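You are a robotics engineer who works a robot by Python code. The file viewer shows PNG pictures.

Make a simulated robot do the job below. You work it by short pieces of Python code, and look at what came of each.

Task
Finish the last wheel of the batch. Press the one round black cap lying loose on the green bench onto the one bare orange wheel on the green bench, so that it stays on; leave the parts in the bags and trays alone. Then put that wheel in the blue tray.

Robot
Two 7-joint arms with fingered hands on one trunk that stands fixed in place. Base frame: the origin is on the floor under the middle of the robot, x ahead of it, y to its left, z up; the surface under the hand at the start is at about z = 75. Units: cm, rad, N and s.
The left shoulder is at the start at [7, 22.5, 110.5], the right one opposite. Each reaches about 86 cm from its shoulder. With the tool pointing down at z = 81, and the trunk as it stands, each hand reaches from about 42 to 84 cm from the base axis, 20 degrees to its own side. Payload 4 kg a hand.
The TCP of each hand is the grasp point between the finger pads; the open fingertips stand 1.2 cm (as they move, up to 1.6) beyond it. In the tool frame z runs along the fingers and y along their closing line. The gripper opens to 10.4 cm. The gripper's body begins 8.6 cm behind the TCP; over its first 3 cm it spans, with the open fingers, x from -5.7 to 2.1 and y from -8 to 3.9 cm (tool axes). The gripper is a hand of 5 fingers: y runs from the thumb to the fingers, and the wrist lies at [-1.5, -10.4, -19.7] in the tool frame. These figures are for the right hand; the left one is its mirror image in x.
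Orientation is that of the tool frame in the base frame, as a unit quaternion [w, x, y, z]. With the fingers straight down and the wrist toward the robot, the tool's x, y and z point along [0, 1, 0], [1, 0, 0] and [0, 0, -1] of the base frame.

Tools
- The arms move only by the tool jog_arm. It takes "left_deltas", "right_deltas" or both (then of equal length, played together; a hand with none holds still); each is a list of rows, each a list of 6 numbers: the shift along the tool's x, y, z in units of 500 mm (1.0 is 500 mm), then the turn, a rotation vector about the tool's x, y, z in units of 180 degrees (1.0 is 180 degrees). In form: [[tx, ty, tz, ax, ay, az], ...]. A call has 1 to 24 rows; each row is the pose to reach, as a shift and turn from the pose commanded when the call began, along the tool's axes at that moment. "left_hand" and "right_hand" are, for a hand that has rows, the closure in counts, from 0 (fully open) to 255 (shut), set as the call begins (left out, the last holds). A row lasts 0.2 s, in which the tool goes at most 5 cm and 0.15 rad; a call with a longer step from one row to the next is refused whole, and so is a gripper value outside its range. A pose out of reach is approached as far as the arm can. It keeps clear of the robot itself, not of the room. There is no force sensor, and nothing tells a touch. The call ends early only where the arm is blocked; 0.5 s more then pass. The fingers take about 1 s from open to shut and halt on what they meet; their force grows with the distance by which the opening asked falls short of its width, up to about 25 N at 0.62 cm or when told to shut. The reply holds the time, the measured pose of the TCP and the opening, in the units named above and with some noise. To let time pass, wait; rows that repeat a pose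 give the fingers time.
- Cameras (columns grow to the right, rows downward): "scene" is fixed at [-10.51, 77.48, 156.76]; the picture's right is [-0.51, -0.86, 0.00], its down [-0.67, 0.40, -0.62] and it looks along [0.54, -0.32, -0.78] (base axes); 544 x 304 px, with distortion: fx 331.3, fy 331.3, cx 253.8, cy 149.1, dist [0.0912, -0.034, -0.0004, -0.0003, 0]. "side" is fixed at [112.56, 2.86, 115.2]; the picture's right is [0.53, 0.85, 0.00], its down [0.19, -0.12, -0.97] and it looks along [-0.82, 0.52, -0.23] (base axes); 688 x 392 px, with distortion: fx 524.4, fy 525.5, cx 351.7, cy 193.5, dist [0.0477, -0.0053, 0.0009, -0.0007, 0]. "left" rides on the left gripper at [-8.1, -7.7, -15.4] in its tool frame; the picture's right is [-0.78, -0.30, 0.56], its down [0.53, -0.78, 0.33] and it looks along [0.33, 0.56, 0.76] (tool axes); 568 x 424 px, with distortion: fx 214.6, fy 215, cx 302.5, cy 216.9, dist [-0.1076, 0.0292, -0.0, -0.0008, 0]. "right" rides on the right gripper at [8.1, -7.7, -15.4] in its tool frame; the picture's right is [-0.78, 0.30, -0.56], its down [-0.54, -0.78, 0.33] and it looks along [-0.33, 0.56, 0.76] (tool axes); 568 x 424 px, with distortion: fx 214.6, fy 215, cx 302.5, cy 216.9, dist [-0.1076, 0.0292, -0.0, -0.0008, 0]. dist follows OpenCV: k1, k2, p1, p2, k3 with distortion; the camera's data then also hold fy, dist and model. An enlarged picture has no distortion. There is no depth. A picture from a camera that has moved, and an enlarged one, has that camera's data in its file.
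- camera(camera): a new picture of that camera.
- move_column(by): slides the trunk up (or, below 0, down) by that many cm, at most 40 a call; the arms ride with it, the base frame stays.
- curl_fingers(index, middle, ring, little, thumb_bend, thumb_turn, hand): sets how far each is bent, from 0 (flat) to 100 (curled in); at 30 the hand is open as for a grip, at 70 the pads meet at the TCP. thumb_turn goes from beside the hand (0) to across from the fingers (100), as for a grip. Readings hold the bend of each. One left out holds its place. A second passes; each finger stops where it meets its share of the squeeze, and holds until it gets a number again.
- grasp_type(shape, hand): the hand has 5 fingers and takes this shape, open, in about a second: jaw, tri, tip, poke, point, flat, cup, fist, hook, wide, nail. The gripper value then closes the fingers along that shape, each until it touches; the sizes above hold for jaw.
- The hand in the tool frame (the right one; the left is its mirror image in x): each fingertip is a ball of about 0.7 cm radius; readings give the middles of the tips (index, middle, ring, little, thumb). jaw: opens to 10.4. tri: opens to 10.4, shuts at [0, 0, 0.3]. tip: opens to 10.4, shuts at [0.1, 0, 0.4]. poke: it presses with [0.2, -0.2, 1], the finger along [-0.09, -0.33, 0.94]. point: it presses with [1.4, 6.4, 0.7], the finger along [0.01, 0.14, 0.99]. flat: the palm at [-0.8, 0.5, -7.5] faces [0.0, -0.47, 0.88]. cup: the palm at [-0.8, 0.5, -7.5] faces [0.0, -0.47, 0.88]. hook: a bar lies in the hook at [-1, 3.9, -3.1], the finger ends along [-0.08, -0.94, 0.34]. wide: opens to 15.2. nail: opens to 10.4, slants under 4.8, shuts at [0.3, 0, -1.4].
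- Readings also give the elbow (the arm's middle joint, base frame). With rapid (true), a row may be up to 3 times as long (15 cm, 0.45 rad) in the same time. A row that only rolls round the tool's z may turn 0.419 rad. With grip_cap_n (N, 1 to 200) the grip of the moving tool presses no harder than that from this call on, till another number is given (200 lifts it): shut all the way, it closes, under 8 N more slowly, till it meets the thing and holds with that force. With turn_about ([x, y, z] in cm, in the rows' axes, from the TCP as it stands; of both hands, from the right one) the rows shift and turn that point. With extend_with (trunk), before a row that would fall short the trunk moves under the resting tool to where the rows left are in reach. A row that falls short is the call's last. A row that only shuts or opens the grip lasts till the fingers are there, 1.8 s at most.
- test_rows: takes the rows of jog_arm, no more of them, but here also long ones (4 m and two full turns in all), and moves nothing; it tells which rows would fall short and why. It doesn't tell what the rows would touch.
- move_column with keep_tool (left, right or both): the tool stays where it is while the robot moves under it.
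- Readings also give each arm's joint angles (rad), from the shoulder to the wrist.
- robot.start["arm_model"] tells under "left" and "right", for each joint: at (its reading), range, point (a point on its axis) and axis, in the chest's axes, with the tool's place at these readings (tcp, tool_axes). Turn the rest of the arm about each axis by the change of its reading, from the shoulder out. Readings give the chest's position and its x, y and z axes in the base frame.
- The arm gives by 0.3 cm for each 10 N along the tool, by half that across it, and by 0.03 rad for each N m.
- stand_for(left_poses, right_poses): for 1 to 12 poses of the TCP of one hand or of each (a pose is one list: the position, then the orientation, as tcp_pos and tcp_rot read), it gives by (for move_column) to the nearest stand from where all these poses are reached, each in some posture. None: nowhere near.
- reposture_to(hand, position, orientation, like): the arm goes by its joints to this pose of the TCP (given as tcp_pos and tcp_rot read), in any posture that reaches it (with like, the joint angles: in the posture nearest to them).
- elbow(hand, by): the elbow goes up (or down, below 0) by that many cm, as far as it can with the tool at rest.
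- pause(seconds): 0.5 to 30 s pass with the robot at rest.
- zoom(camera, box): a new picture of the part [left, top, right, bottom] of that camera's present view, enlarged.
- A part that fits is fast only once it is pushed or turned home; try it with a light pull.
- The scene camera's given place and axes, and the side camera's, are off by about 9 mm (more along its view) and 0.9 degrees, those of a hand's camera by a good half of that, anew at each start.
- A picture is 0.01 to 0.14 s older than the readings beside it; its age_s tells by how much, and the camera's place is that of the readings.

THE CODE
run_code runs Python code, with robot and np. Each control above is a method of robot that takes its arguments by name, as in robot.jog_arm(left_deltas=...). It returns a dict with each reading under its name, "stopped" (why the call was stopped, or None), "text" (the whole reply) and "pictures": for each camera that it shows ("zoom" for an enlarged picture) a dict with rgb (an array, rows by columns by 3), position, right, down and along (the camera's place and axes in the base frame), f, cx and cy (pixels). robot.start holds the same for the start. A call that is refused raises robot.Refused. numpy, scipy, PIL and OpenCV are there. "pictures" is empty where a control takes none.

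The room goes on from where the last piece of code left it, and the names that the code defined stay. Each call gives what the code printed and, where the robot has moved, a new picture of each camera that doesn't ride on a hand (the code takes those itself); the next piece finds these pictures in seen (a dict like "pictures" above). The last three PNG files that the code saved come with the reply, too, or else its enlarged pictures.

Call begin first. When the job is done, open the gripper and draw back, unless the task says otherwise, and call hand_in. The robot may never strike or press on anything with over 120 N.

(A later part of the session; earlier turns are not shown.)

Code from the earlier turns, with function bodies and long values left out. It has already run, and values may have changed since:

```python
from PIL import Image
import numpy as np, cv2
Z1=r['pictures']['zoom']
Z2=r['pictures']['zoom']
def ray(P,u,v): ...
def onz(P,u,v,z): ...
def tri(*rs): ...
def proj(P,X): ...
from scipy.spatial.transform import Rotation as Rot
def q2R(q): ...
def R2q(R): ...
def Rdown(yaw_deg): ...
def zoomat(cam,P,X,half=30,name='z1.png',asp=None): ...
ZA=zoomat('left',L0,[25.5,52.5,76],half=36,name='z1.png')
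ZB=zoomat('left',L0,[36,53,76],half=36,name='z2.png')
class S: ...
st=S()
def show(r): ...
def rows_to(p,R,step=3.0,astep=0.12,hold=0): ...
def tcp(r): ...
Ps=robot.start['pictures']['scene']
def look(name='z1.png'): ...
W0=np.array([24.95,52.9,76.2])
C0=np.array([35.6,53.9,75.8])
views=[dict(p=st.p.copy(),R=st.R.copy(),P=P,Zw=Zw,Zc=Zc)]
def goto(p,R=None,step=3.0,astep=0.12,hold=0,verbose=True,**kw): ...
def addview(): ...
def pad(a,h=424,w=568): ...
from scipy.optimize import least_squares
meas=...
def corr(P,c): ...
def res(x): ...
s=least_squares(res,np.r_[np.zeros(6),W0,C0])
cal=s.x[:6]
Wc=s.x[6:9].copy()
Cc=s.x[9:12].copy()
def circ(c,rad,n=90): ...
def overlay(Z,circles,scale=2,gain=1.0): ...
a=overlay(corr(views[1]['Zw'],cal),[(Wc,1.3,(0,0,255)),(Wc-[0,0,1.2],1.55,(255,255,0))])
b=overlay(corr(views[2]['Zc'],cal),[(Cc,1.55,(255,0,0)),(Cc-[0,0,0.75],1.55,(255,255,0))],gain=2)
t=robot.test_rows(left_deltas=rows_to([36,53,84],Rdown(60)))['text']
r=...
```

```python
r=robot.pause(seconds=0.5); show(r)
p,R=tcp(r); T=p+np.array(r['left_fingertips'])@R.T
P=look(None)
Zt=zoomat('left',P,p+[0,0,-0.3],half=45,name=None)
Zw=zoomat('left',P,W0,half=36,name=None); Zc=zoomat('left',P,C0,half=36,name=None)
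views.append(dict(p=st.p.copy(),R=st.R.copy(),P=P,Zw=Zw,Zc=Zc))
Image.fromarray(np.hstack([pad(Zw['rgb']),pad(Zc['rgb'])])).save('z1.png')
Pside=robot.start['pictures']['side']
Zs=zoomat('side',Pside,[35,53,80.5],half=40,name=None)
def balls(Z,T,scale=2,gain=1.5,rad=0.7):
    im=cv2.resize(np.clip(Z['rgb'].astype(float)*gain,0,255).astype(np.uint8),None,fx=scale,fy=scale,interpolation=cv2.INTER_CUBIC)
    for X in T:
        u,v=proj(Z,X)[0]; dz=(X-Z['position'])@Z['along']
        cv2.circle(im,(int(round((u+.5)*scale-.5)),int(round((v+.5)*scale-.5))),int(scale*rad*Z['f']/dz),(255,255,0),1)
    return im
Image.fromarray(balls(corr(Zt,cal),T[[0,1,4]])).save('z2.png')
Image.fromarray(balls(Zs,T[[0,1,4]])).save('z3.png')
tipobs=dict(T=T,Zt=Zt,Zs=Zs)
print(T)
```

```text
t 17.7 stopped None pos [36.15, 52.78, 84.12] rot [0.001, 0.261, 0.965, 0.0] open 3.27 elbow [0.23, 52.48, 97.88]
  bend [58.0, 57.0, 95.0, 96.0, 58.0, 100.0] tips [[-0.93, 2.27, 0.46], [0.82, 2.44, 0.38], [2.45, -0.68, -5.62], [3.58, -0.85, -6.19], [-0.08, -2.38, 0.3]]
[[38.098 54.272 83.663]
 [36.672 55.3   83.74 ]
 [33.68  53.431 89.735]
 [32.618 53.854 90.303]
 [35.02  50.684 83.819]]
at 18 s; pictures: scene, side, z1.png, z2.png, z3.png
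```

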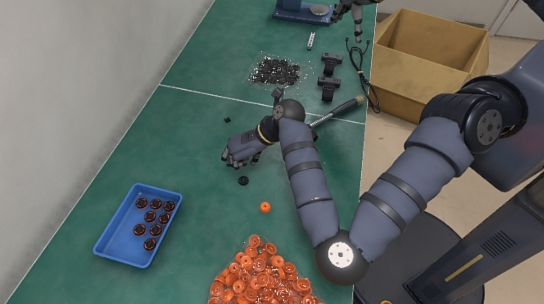

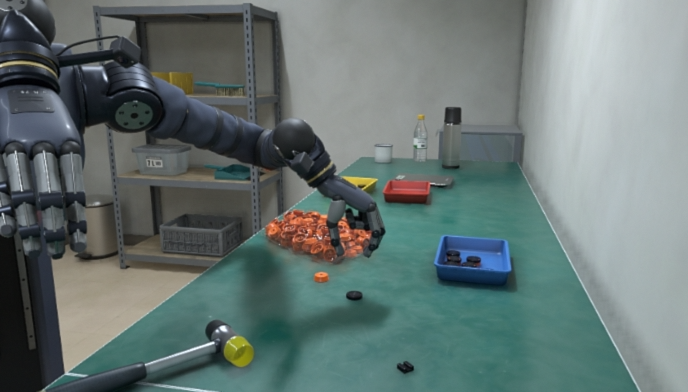

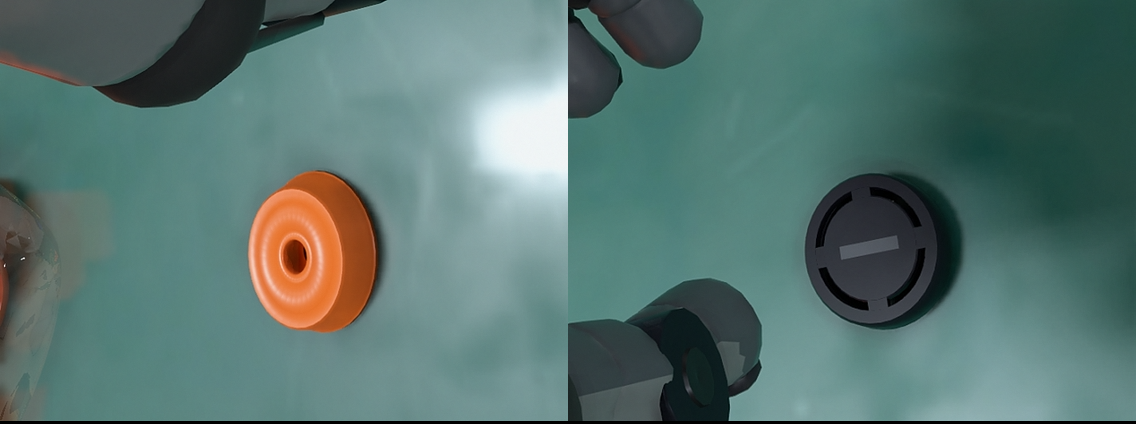

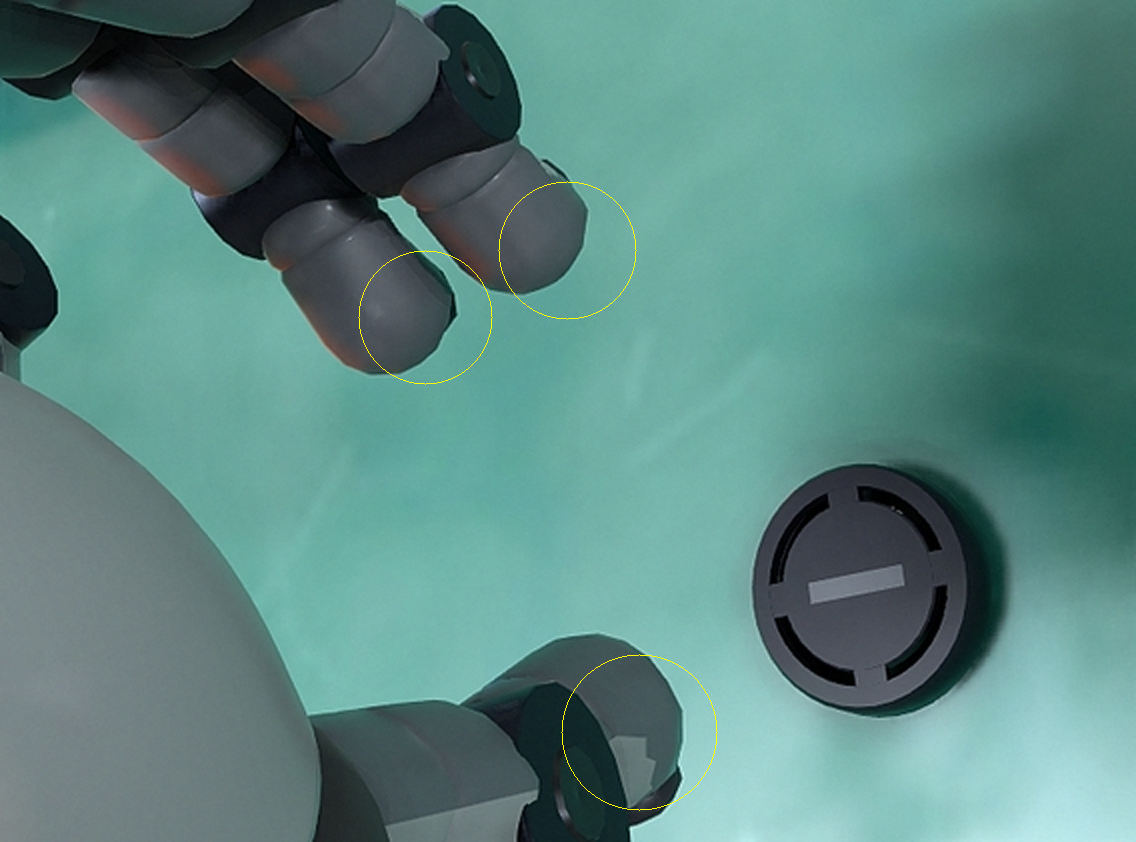

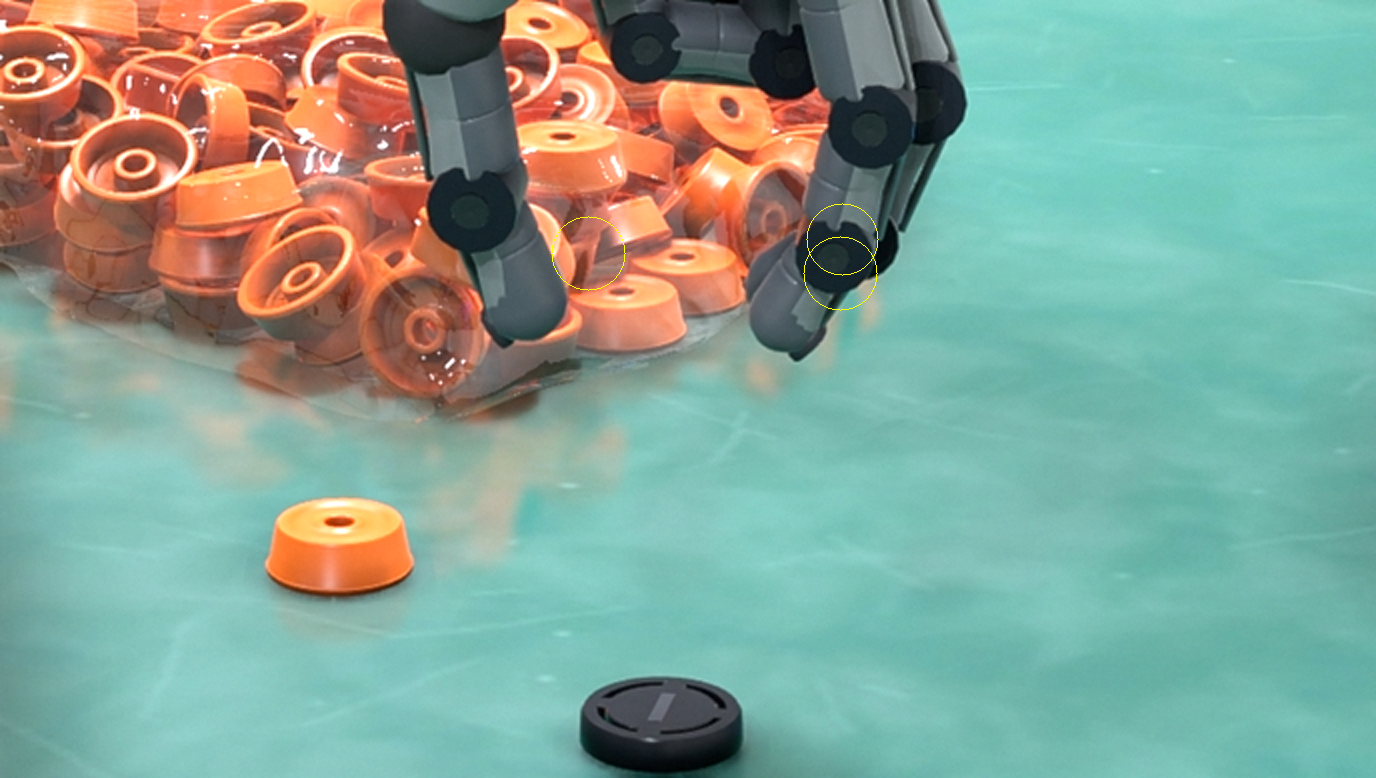

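```python
meas+=[(views[3]['Zw'],0,294.5,258),(views[3]['Zc'],1,870-568,248)]
h=lambda u,v:((u+.5)/2-.5,(v+.5)/2-.5)
T=tipobs['T']
known=[(0,Zt,T[0],*h(516,224),0.08),(0,Zt,T[1],*h(385,304),0.08),(0,Zt,T[4],*h(598,715),0.1),
       (1,Zs,T[4],*h(527,301),0.08),(1,Zs,T[0],*h(786,318),0.08)]
other=[(1,Z2,0,239.5,136),(1,Z2,1,424,243),(1,Zs,0,*h(340,519)),(1,Zs,1,*h(661,707)),(2,Z1,0,317,202.5),(2,Z1,1,221,88)]
def res(x):
    out=[]; cs=[x[0:6],x[6:12],x[12:18]]; X=[x[18:21],x[21:24]]
    for Z,k,u,v in meas:
        o,d=ray(corr(Z,cs[0]),u,v); out+=list(np.cross(X[k]-o,d)/0.04)
    for c,Z,Y,u,v,sg in known:
        o,d=ray(corr(Z,cs[c]),u,v); out+=list(np.cross(Y-o,d)/sg)
    for c,Z,k,u,v in other:
        o,d=ray(corr(Z,cs[c]),u,v); out+=list(np.cross(X[k]-o,d)/0.05)
    out+=list(cs[0][:3]/0.008)+list(cs[0][3:]/0.45)
    for c in cs[1:]: out+=list(c[:3]/0.012)+list(c[3:]/[0.7,0.7,1.2])
    return np.array(out)
s=least_squares(res,np.r_[cal,np.zeros(12),Wc,Cc]); x=s.x
for i in range(3): print(x[6*i:6*i+3]*57.3,x[6*i+3:6*i+6])
print(x[18:]); print(s.fun.round(1)); print(np.sqrt(np.diag(np.linalg.inv(s.jac.T@s.jac)))[18:])
cal,calS,calC=x[0:6],x[6:12],x[12:18]; Wc=x[18:21].copy(); Cc=x[21:24].copy()
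a=overlay(corr(Zs,calS),[(Wc,1.26,(0,0,255)),(Wc-[0,0,1.1],1.52,(255,255,0)),(Cc,1.5,(255,0,0)),(Cc-[0,0,0.7],1.5,(255,255,0))],scale=4)
Image.fromarray(a[900:1560,450:1600]).save('z1.png')
```

```text
[ 0.008  0.393 -0.43 ] [ 0.405 -0.359  0.873]
[ 0.276  0.611 -0.142] [ 0.06  -0.276  1.018]
[-0.388  0.067 -0.559] [ 0.229  0.137 -0.151]
[25.398 52.069 75.937 35.98  53.049 75.518]
[ 0.3 -0.7 -0.3  0.2 -0.2 -0.  -0.9  2.2  0.6 -0.1  0.8  0.2 -0.4 -0.5
 -0.  -0.3 -0.4 -0.2  0.4 -1.1 -0.1  0.   0.1  0.   0.4 -0.  -0.3  0.4
 -0.1 -0.1  1.4  0.4  0.1 -0.7  0.4  0.5  0.3 -0.6 -0.4 -0.4 -0.4  0.4
  0.4  0.1 -0.7 -0.1 -0.1  0.1  0.1 -0.1 -0.2  0.1  0.3  0.1 -0.1  0.
  0.2  0.3  0.   0.1 -0.3 -0.1 -0.2  0.   0.9 -0.9  0.9 -0.8  1.9  0.4
  0.9 -0.2  0.1 -0.4  0.8 -0.6  0.1 -0.8  0.3  0.2 -0.1]
[0.049 0.043 0.087 0.031 0.03  0.082]
at 18 s; pictures: z1.png
```

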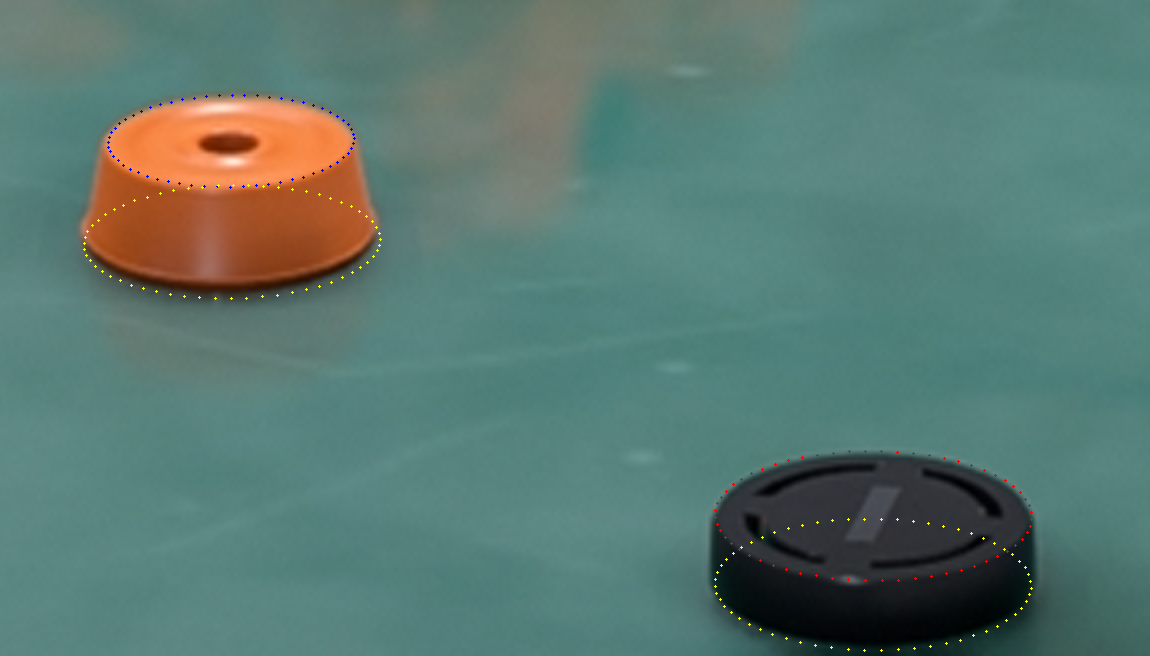

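```python
st.p=np.array(r['left_tcp_pos'],float)
R60=Rdown(60)
r=goto([35.98,53.05,78.5],R60,step=2,hold=1,left_hand=148)
r=goto([35.98,53.05,76.7],R60,step=0.6,hold=2)
def tipsW(r):
    p,R=tcp(r); return p+np.array(r['left_fingertips'])@R.T
def three(X,r=None,halfs=(26,40,22)):
    P=look(None)
    a=zoomat('side',corr(Pside,calS),X,half=halfs[0]+7,name=None)
    b=zoomat('left',corr(P,cal),X,half=halfs[1],name=None)
    c=zoomat('scene',corr(Ps,calC),X,half=halfs[2]+4,name=None)
    out=[corr(a,calS),corr(b,cal),corr(c,calC)]
    for i,Z in enumerate(out):
        g=np.clip(255*(Z['rgb']/255.)**0.7,0,255).astype(np.uint8)
        Image.fromarray(cv2.resize(g,None,fx=2,fy=2,interpolation=cv2.INTER_CUBIC)).save(f'z{i+1}.png')
    return out
print(tipsW(r)); V=three(Cc)
```

```text
t 18.9 stopped None pos [35.74, 53.17, 78.27] rot [0.001, 0.261, 0.965, 0.0] open 4.26 elbow [-1.02, 51.3, 96.52]
  bend [53.0, 53.0, 95.0, 96.0, 54.0, 100.0] tips [[-0.88, 2.89, 0.37], [0.9, 2.94, 0.43], [2.45, -0.68, -5.62], [3.58, -0.85, -6.19], [-0.01, -2.86, 0.35]]
t 19.9 stopped None pos [36.26, 52.99, 76.76] rot [0.001, 0.261, 0.965, 0.0] open 4.26 elbow [-0.39, 51.22, 96.15]
  bend [53.0, 53.0, 95.0, 96.0, 54.0, 100.0] tips [[-0.88, 2.89, 0.37], [0.9, 2.94, 0.43], [2.45, -0.68, -5.62], [3.58, -0.85, -6.19], [-0.01, -2.86, 0.35]]
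[[38.477 55.042 76.393]
 [36.965 55.983 76.33 ]
 [33.79  53.641 82.375]
 [32.728 54.064 82.943]
 [34.828 50.515 76.409]]
at 20 s; pictures: scene, side, z1.png, z2.png, z3.png
```

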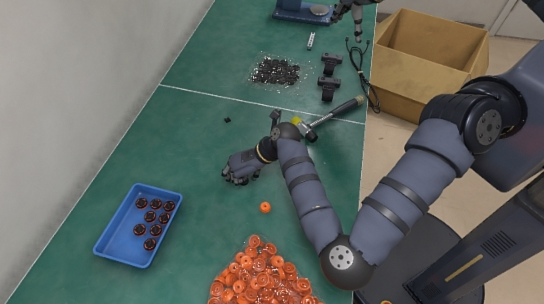

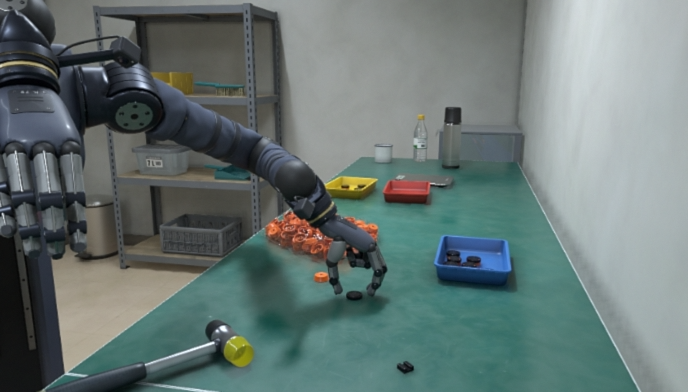

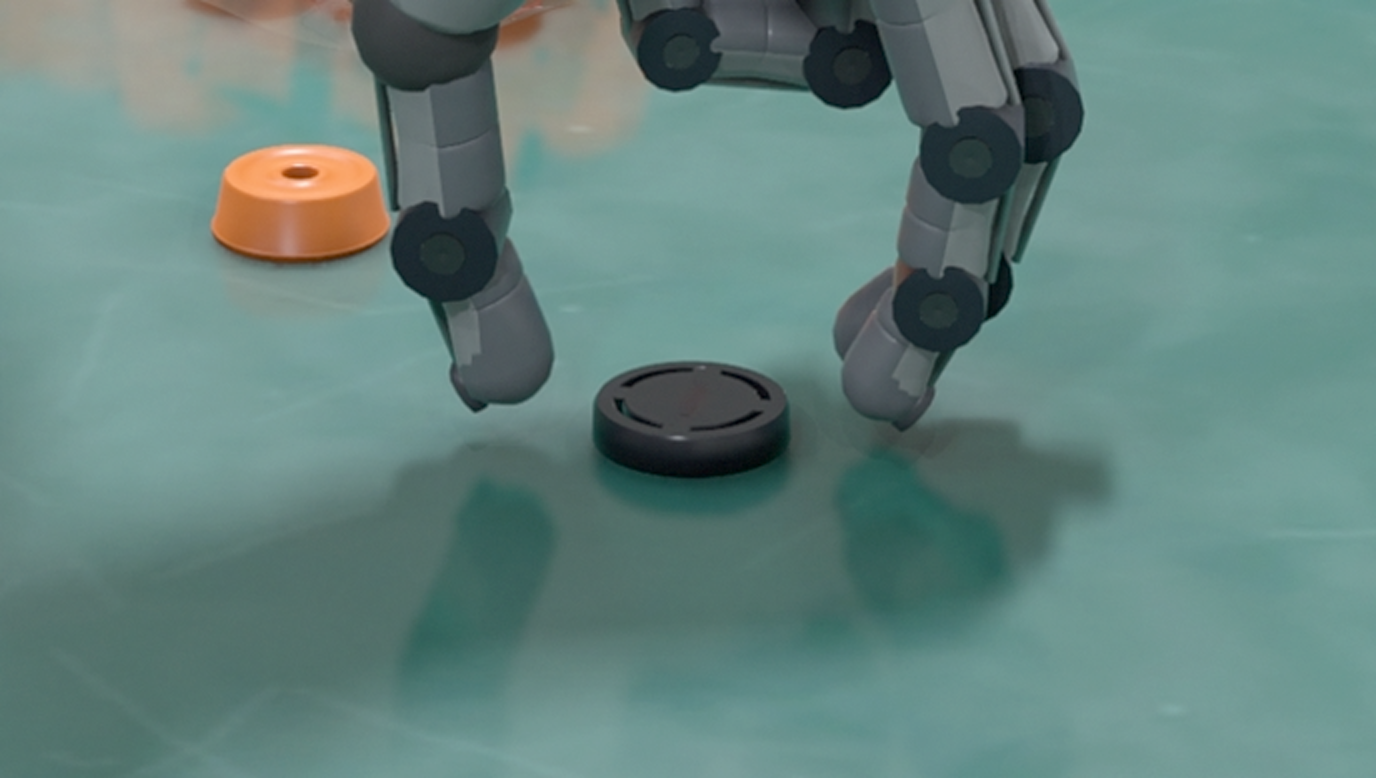

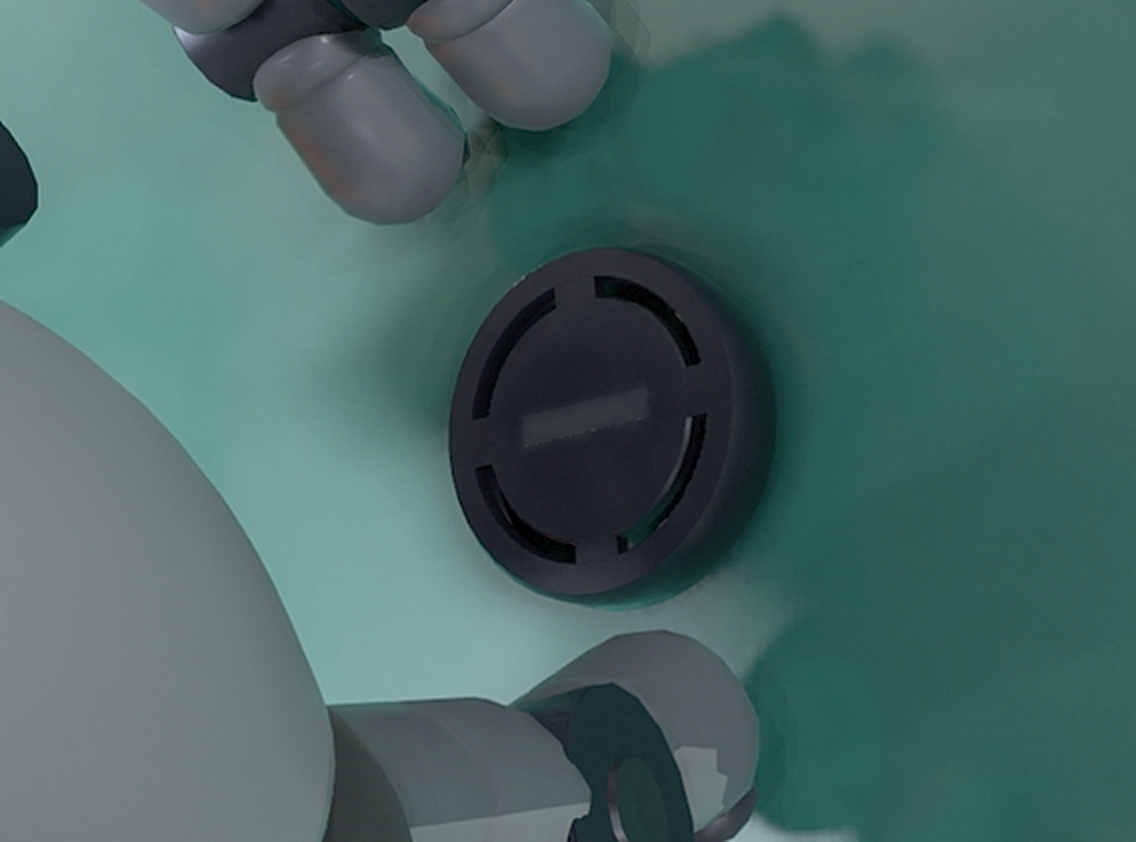

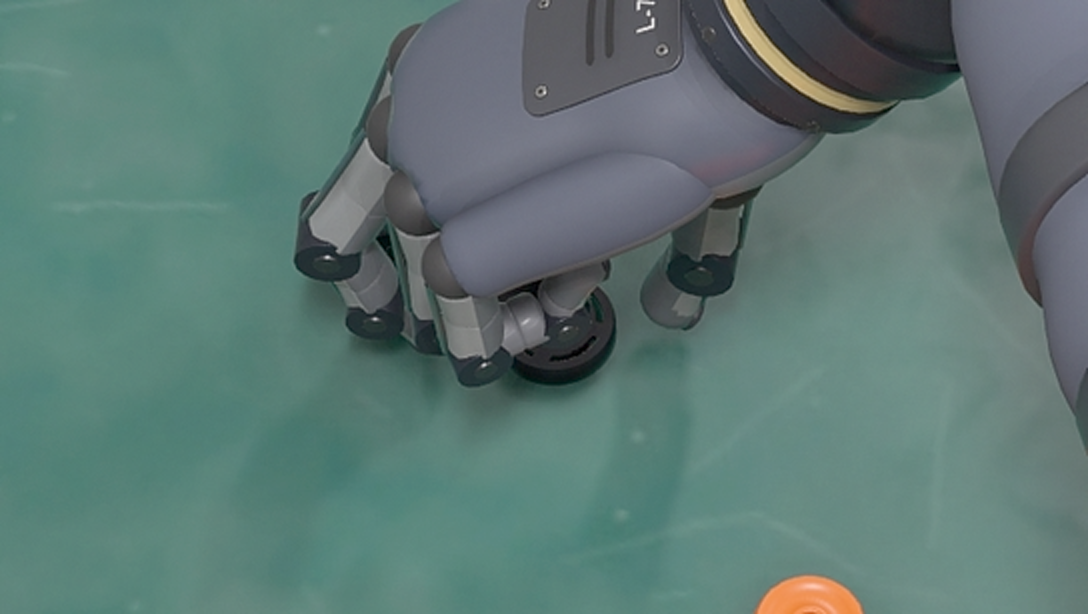

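```python
c=onz(V[1],*h(586,418),75.52); p,R=tcp(r); print(c,R.T@(c-p)); print(tri(ray(V[1],*h(586,418)),ray(V[0],*h(692,398))))
r=goto([36.02,53.08,76.35],R60,step=0.6,hold=2)
r=goto([st.p[0],st.p[1],76.15],R60,step=0.6,hold=2)
V=three(Cc)
```

```text
[36.047 52.98  75.52 ] [ 0.181 -0.117  1.24 ]
(array([36.059, 52.986, 75.552]), [np.float64(0.023235767335770548), np.float64(0.023235767335760694)])
t 20.8 stopped None pos [36.01, 53.09, 76.41] rot [0.001, 0.261, 0.965, 0.0] open 4.26 elbow [-0.95, 51.44, 95.96]
  bend [53.0, 53.0, 95.0, 96.0, 54.0, 100.0] tips [[-0.88, 2.89, 0.37], [0.9, 2.94, 0.43], [2.45, -0.68, -5.62], [3.58, -0.85, -6.19], [-0.01, -2.86, 0.35]]
t 21.5 stopped None pos [35.95, 52.95, 76.41] rot [0.001, 0.261, 0.965, 0.0] open 4.3 elbow [-1.0, 50.86, 95.99]
  bend [53.0, 53.0, 95.0, 96.0, 54.0, 100.0] tips [[-0.88, 2.89, 0.37], [0.9, 2.94, 0.43], [2.45, -0.68, -5.62], [3.58, -0.85, -6.19], [-0.01, -2.86, 0.35]]
at 22 s; pictures: scene, side, z1.png, z2.png, z3.png
```

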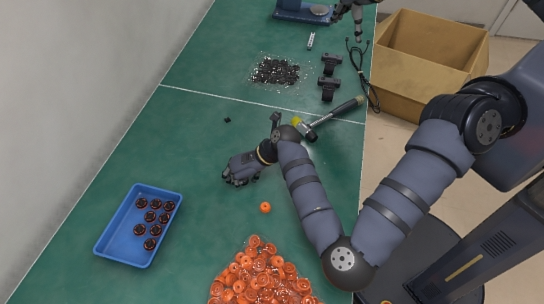

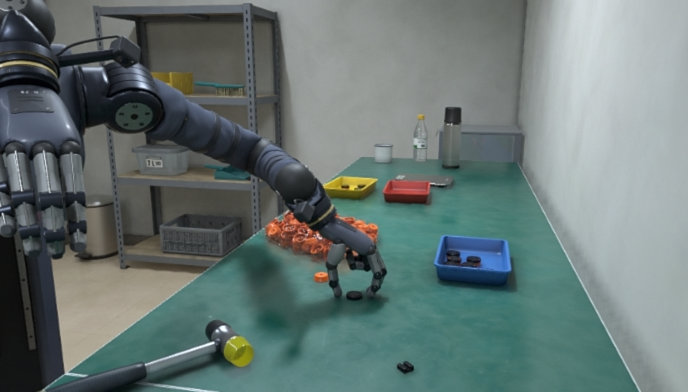

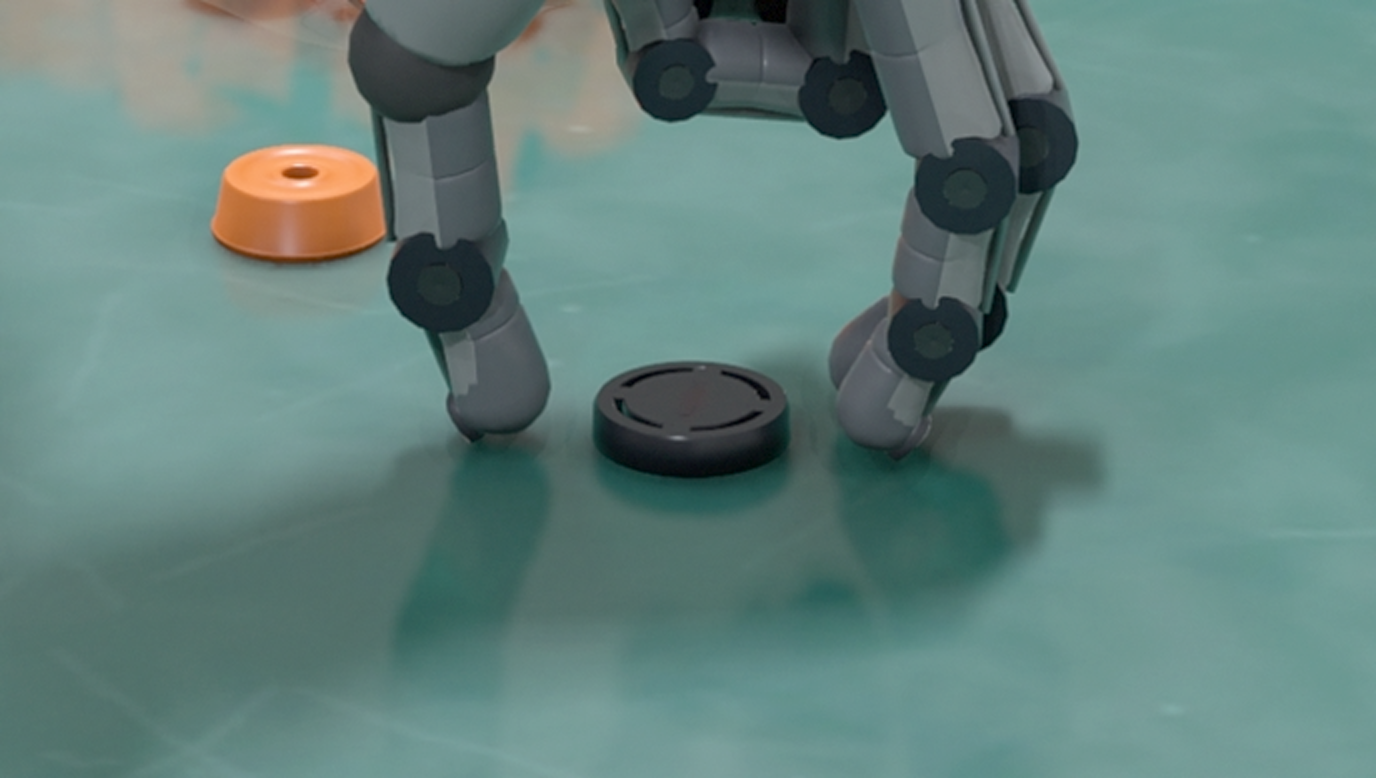

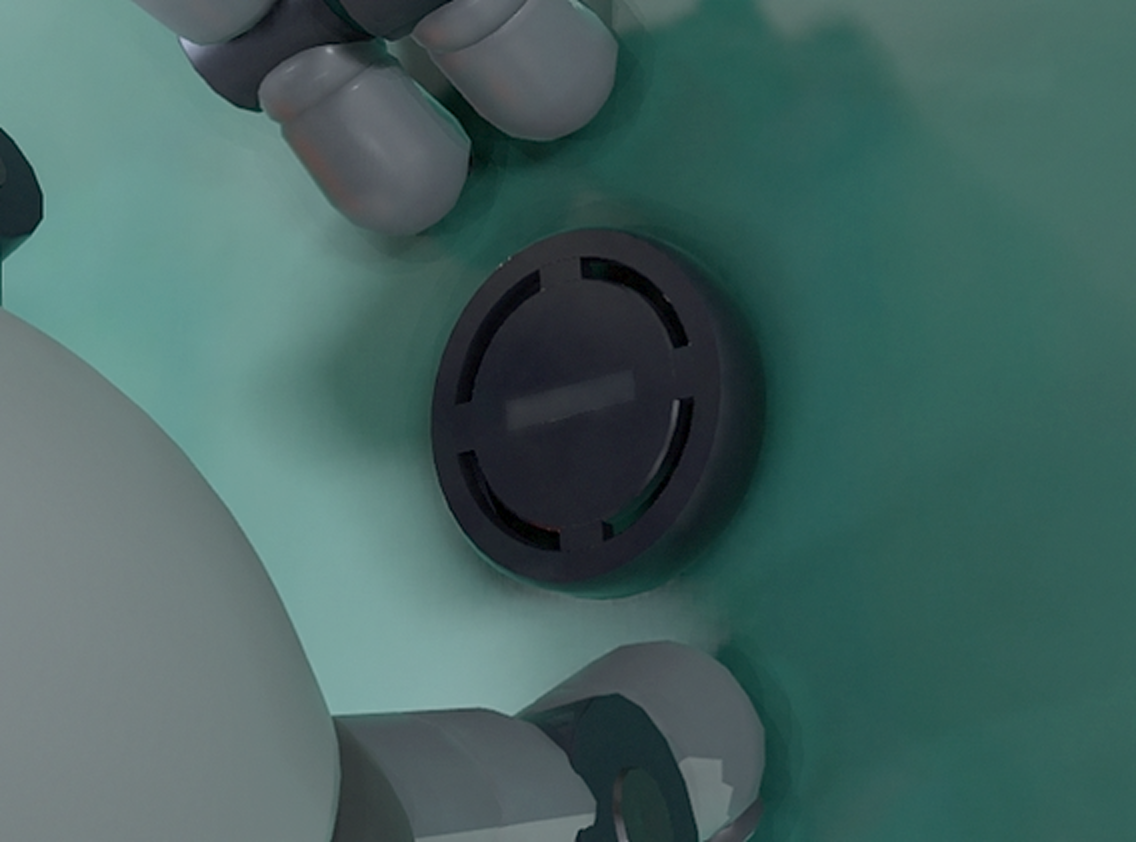

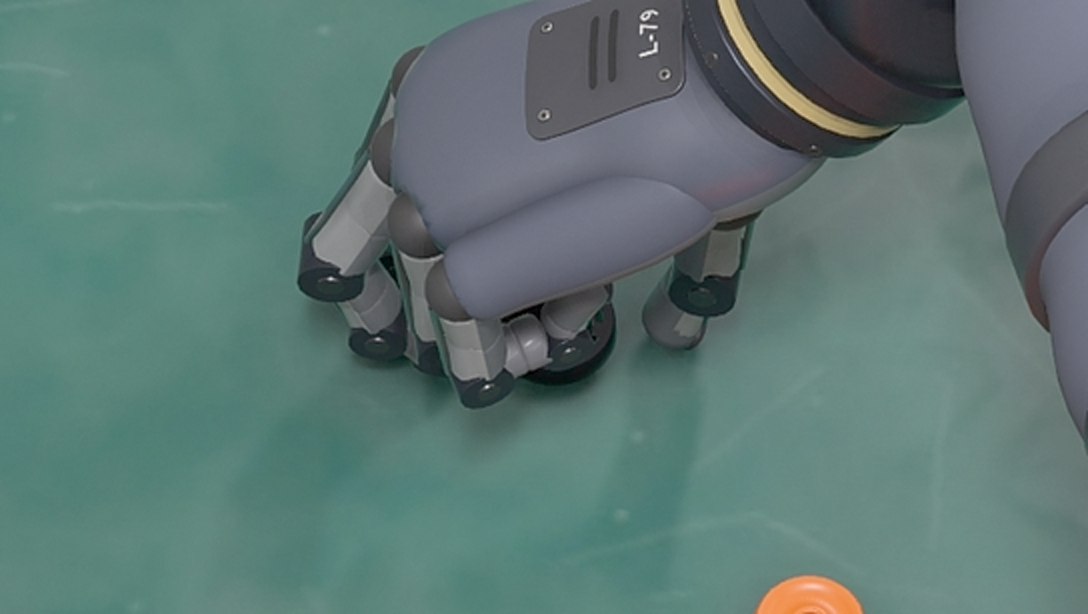

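```python
r=robot.jog_arm(left_deltas=[[0]*6]*6,left_hand=255,grip_cap_n=6); show(r); print(r['text'][:900])
V=three(Cc)
```

```text
t 23.4 stopped None pos [35.95, 52.92, 76.27] rot [0.001, 0.261, 0.965, 0.0] open 2.41 elbow [-1.0, 50.86, 95.99]
  bend [62.0, 62.0, 99.0, 100.0, 61.0, 100.0] tips [[-0.93, 1.79, 0.38], [0.86, 1.72, 0.27], [2.56, -0.67, -6.12], [3.59, -0.69, -6.74], [-0.01, -1.93, 0.18]]
time: 23.4
left_tcp_pos: [35.95, 52.92, 76.27]
left_tcp_rot: [0.001, 0.261, 0.965, 0.0]
left_opening: 2.41
left_shape: tri
left_bend: [62.0, 62.0, 99.0, 100.0, 61.0, 100.0]
left_fingertips: [[-0.93, 1.79, 0.38], [0.86, 1.72, 0.27], [2.56, -0.67, -6.12], [3.59, -0.69, -6.74], [-0.01, -1.93, 0.18]]
left_joint angles: [-0.621, 1.03, 0.443, 2.128, 0.447, -1.438, 1.347]
left_elbow: [-1.0, 50.86, 95.99]
right_tcp_pos: [54.22, 7.44, 99.78]
right_tcp_rot: [0.001, 0.707, 0.707, -0.001]
right_opening: 10.36
right_shape: jaw
right_bend: [30.0, 30.0, 30.0, 30.0, 30.0, 97.0]
right_fingertips: [[0.62, 5.82, 0.36], [-1.13, 5.89, 0.41], [-2.83, 5.87, 0.02], [-4.38, 5.68, -1.83], [-0.03, -5.88, 0.18]]
right_joint angles: [1.878, 0.126, -1.639, 1.607, -1.911, 1.477, -1.632]
right_elbow: [38.3, -24.86, 119.99]
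left joints allow a turn about the tool's z of: [4.014, -1.571]
trunk travel left (down, up): [-6
at 23 s; pictures: scene, side, z1.png, z2.png, z3.png
```

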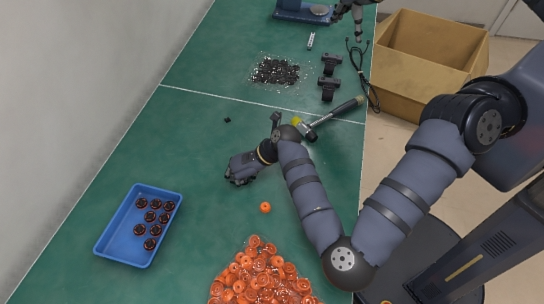

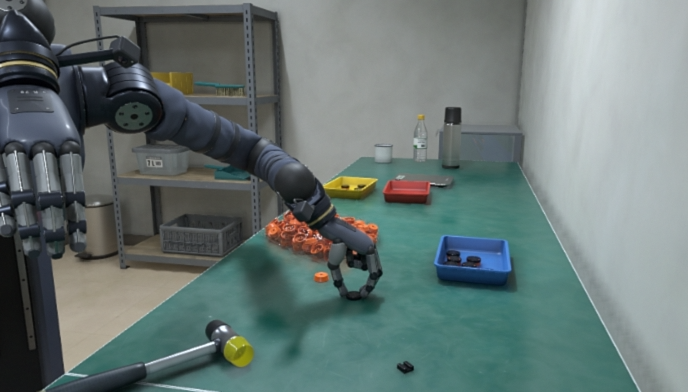

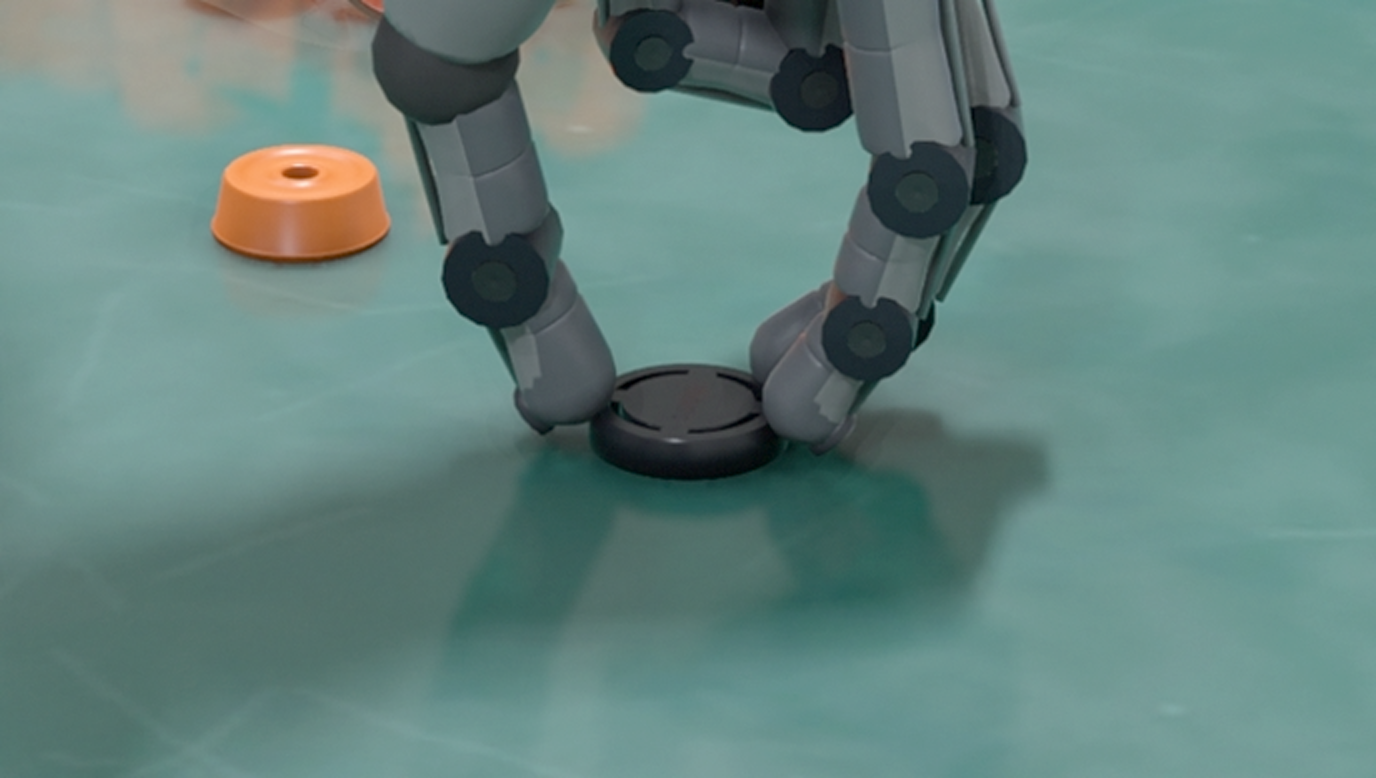

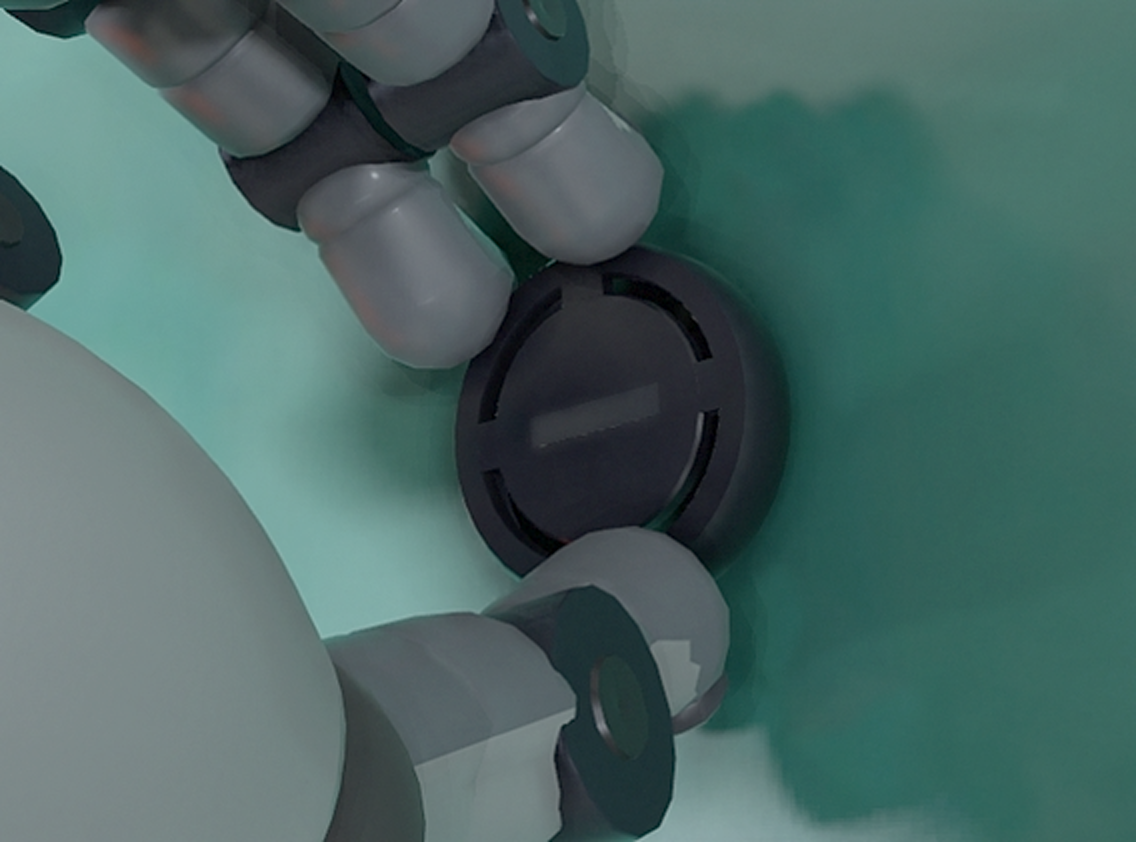

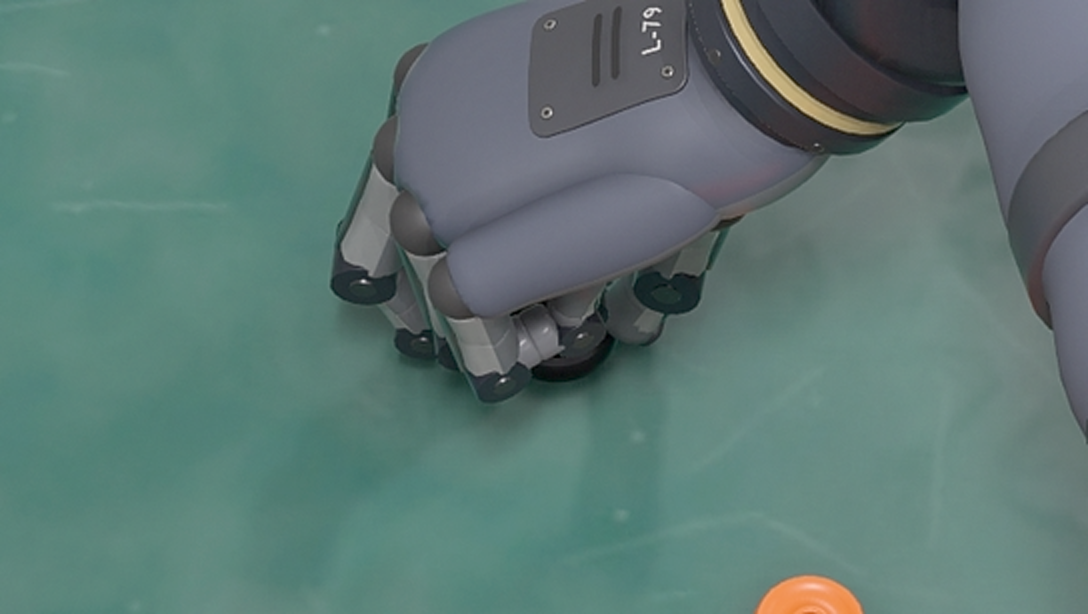

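```python
def rel(d,n=1,hold=2,verbose=True,**kw):
    dd=st.R.T@np.array(d,float)/50
    rows=[list(map(float,np.r_[dd*i/n,0,0,0])) for i in range(1,n+1)]; rows+= [rows[-1]]*hold
    r=robot.jog_arm(left_deltas=rows,**kw); st.last=r; st.p=np.array(r['left_tcp_pos'],float)
    if r['stopped']: print('!!',r['text'])
    if verbose: show(r)
    return r
r=rel([0,0,0],left_hand=160)
r=rel([0,0,-0.3],n=2)
V=three(Cc)
```

```text
t 25.0 stopped None pos [35.98, 53.13, 76.28] rot [0.001, 0.261, 0.965, 0.0] open 4.0 elbow [-1.0, 50.86, 95.99]
  bend [55.0, 55.0, 95.0, 96.0, 55.0, 100.0] tips [[-0.9, 2.61, 0.43], [0.93, 2.71, 0.43], [2.43, -0.67, -5.56], [3.61, -0.83, -6.19], [0.05, -2.75, 0.34]]
t 26.1 stopped None pos [36.1, 53.04, 76.14] rot [0.002, 0.261, 0.965, -0.001] open 4.03 elbow [-0.84, 51.32, 96.2]
  bend [55.0, 55.0, 95.0, 96.0, 54.0, 100.0] tips [[-0.9, 2.61, 0.43], [0.97, 2.61, 0.41], [2.43, -0.67, -5.56], [3.61, -0.83, -6.19], [0.2, -2.96, 0.27]]
at 26 s; pictures: scene, side, z1.png, z2.png, z3.png
```

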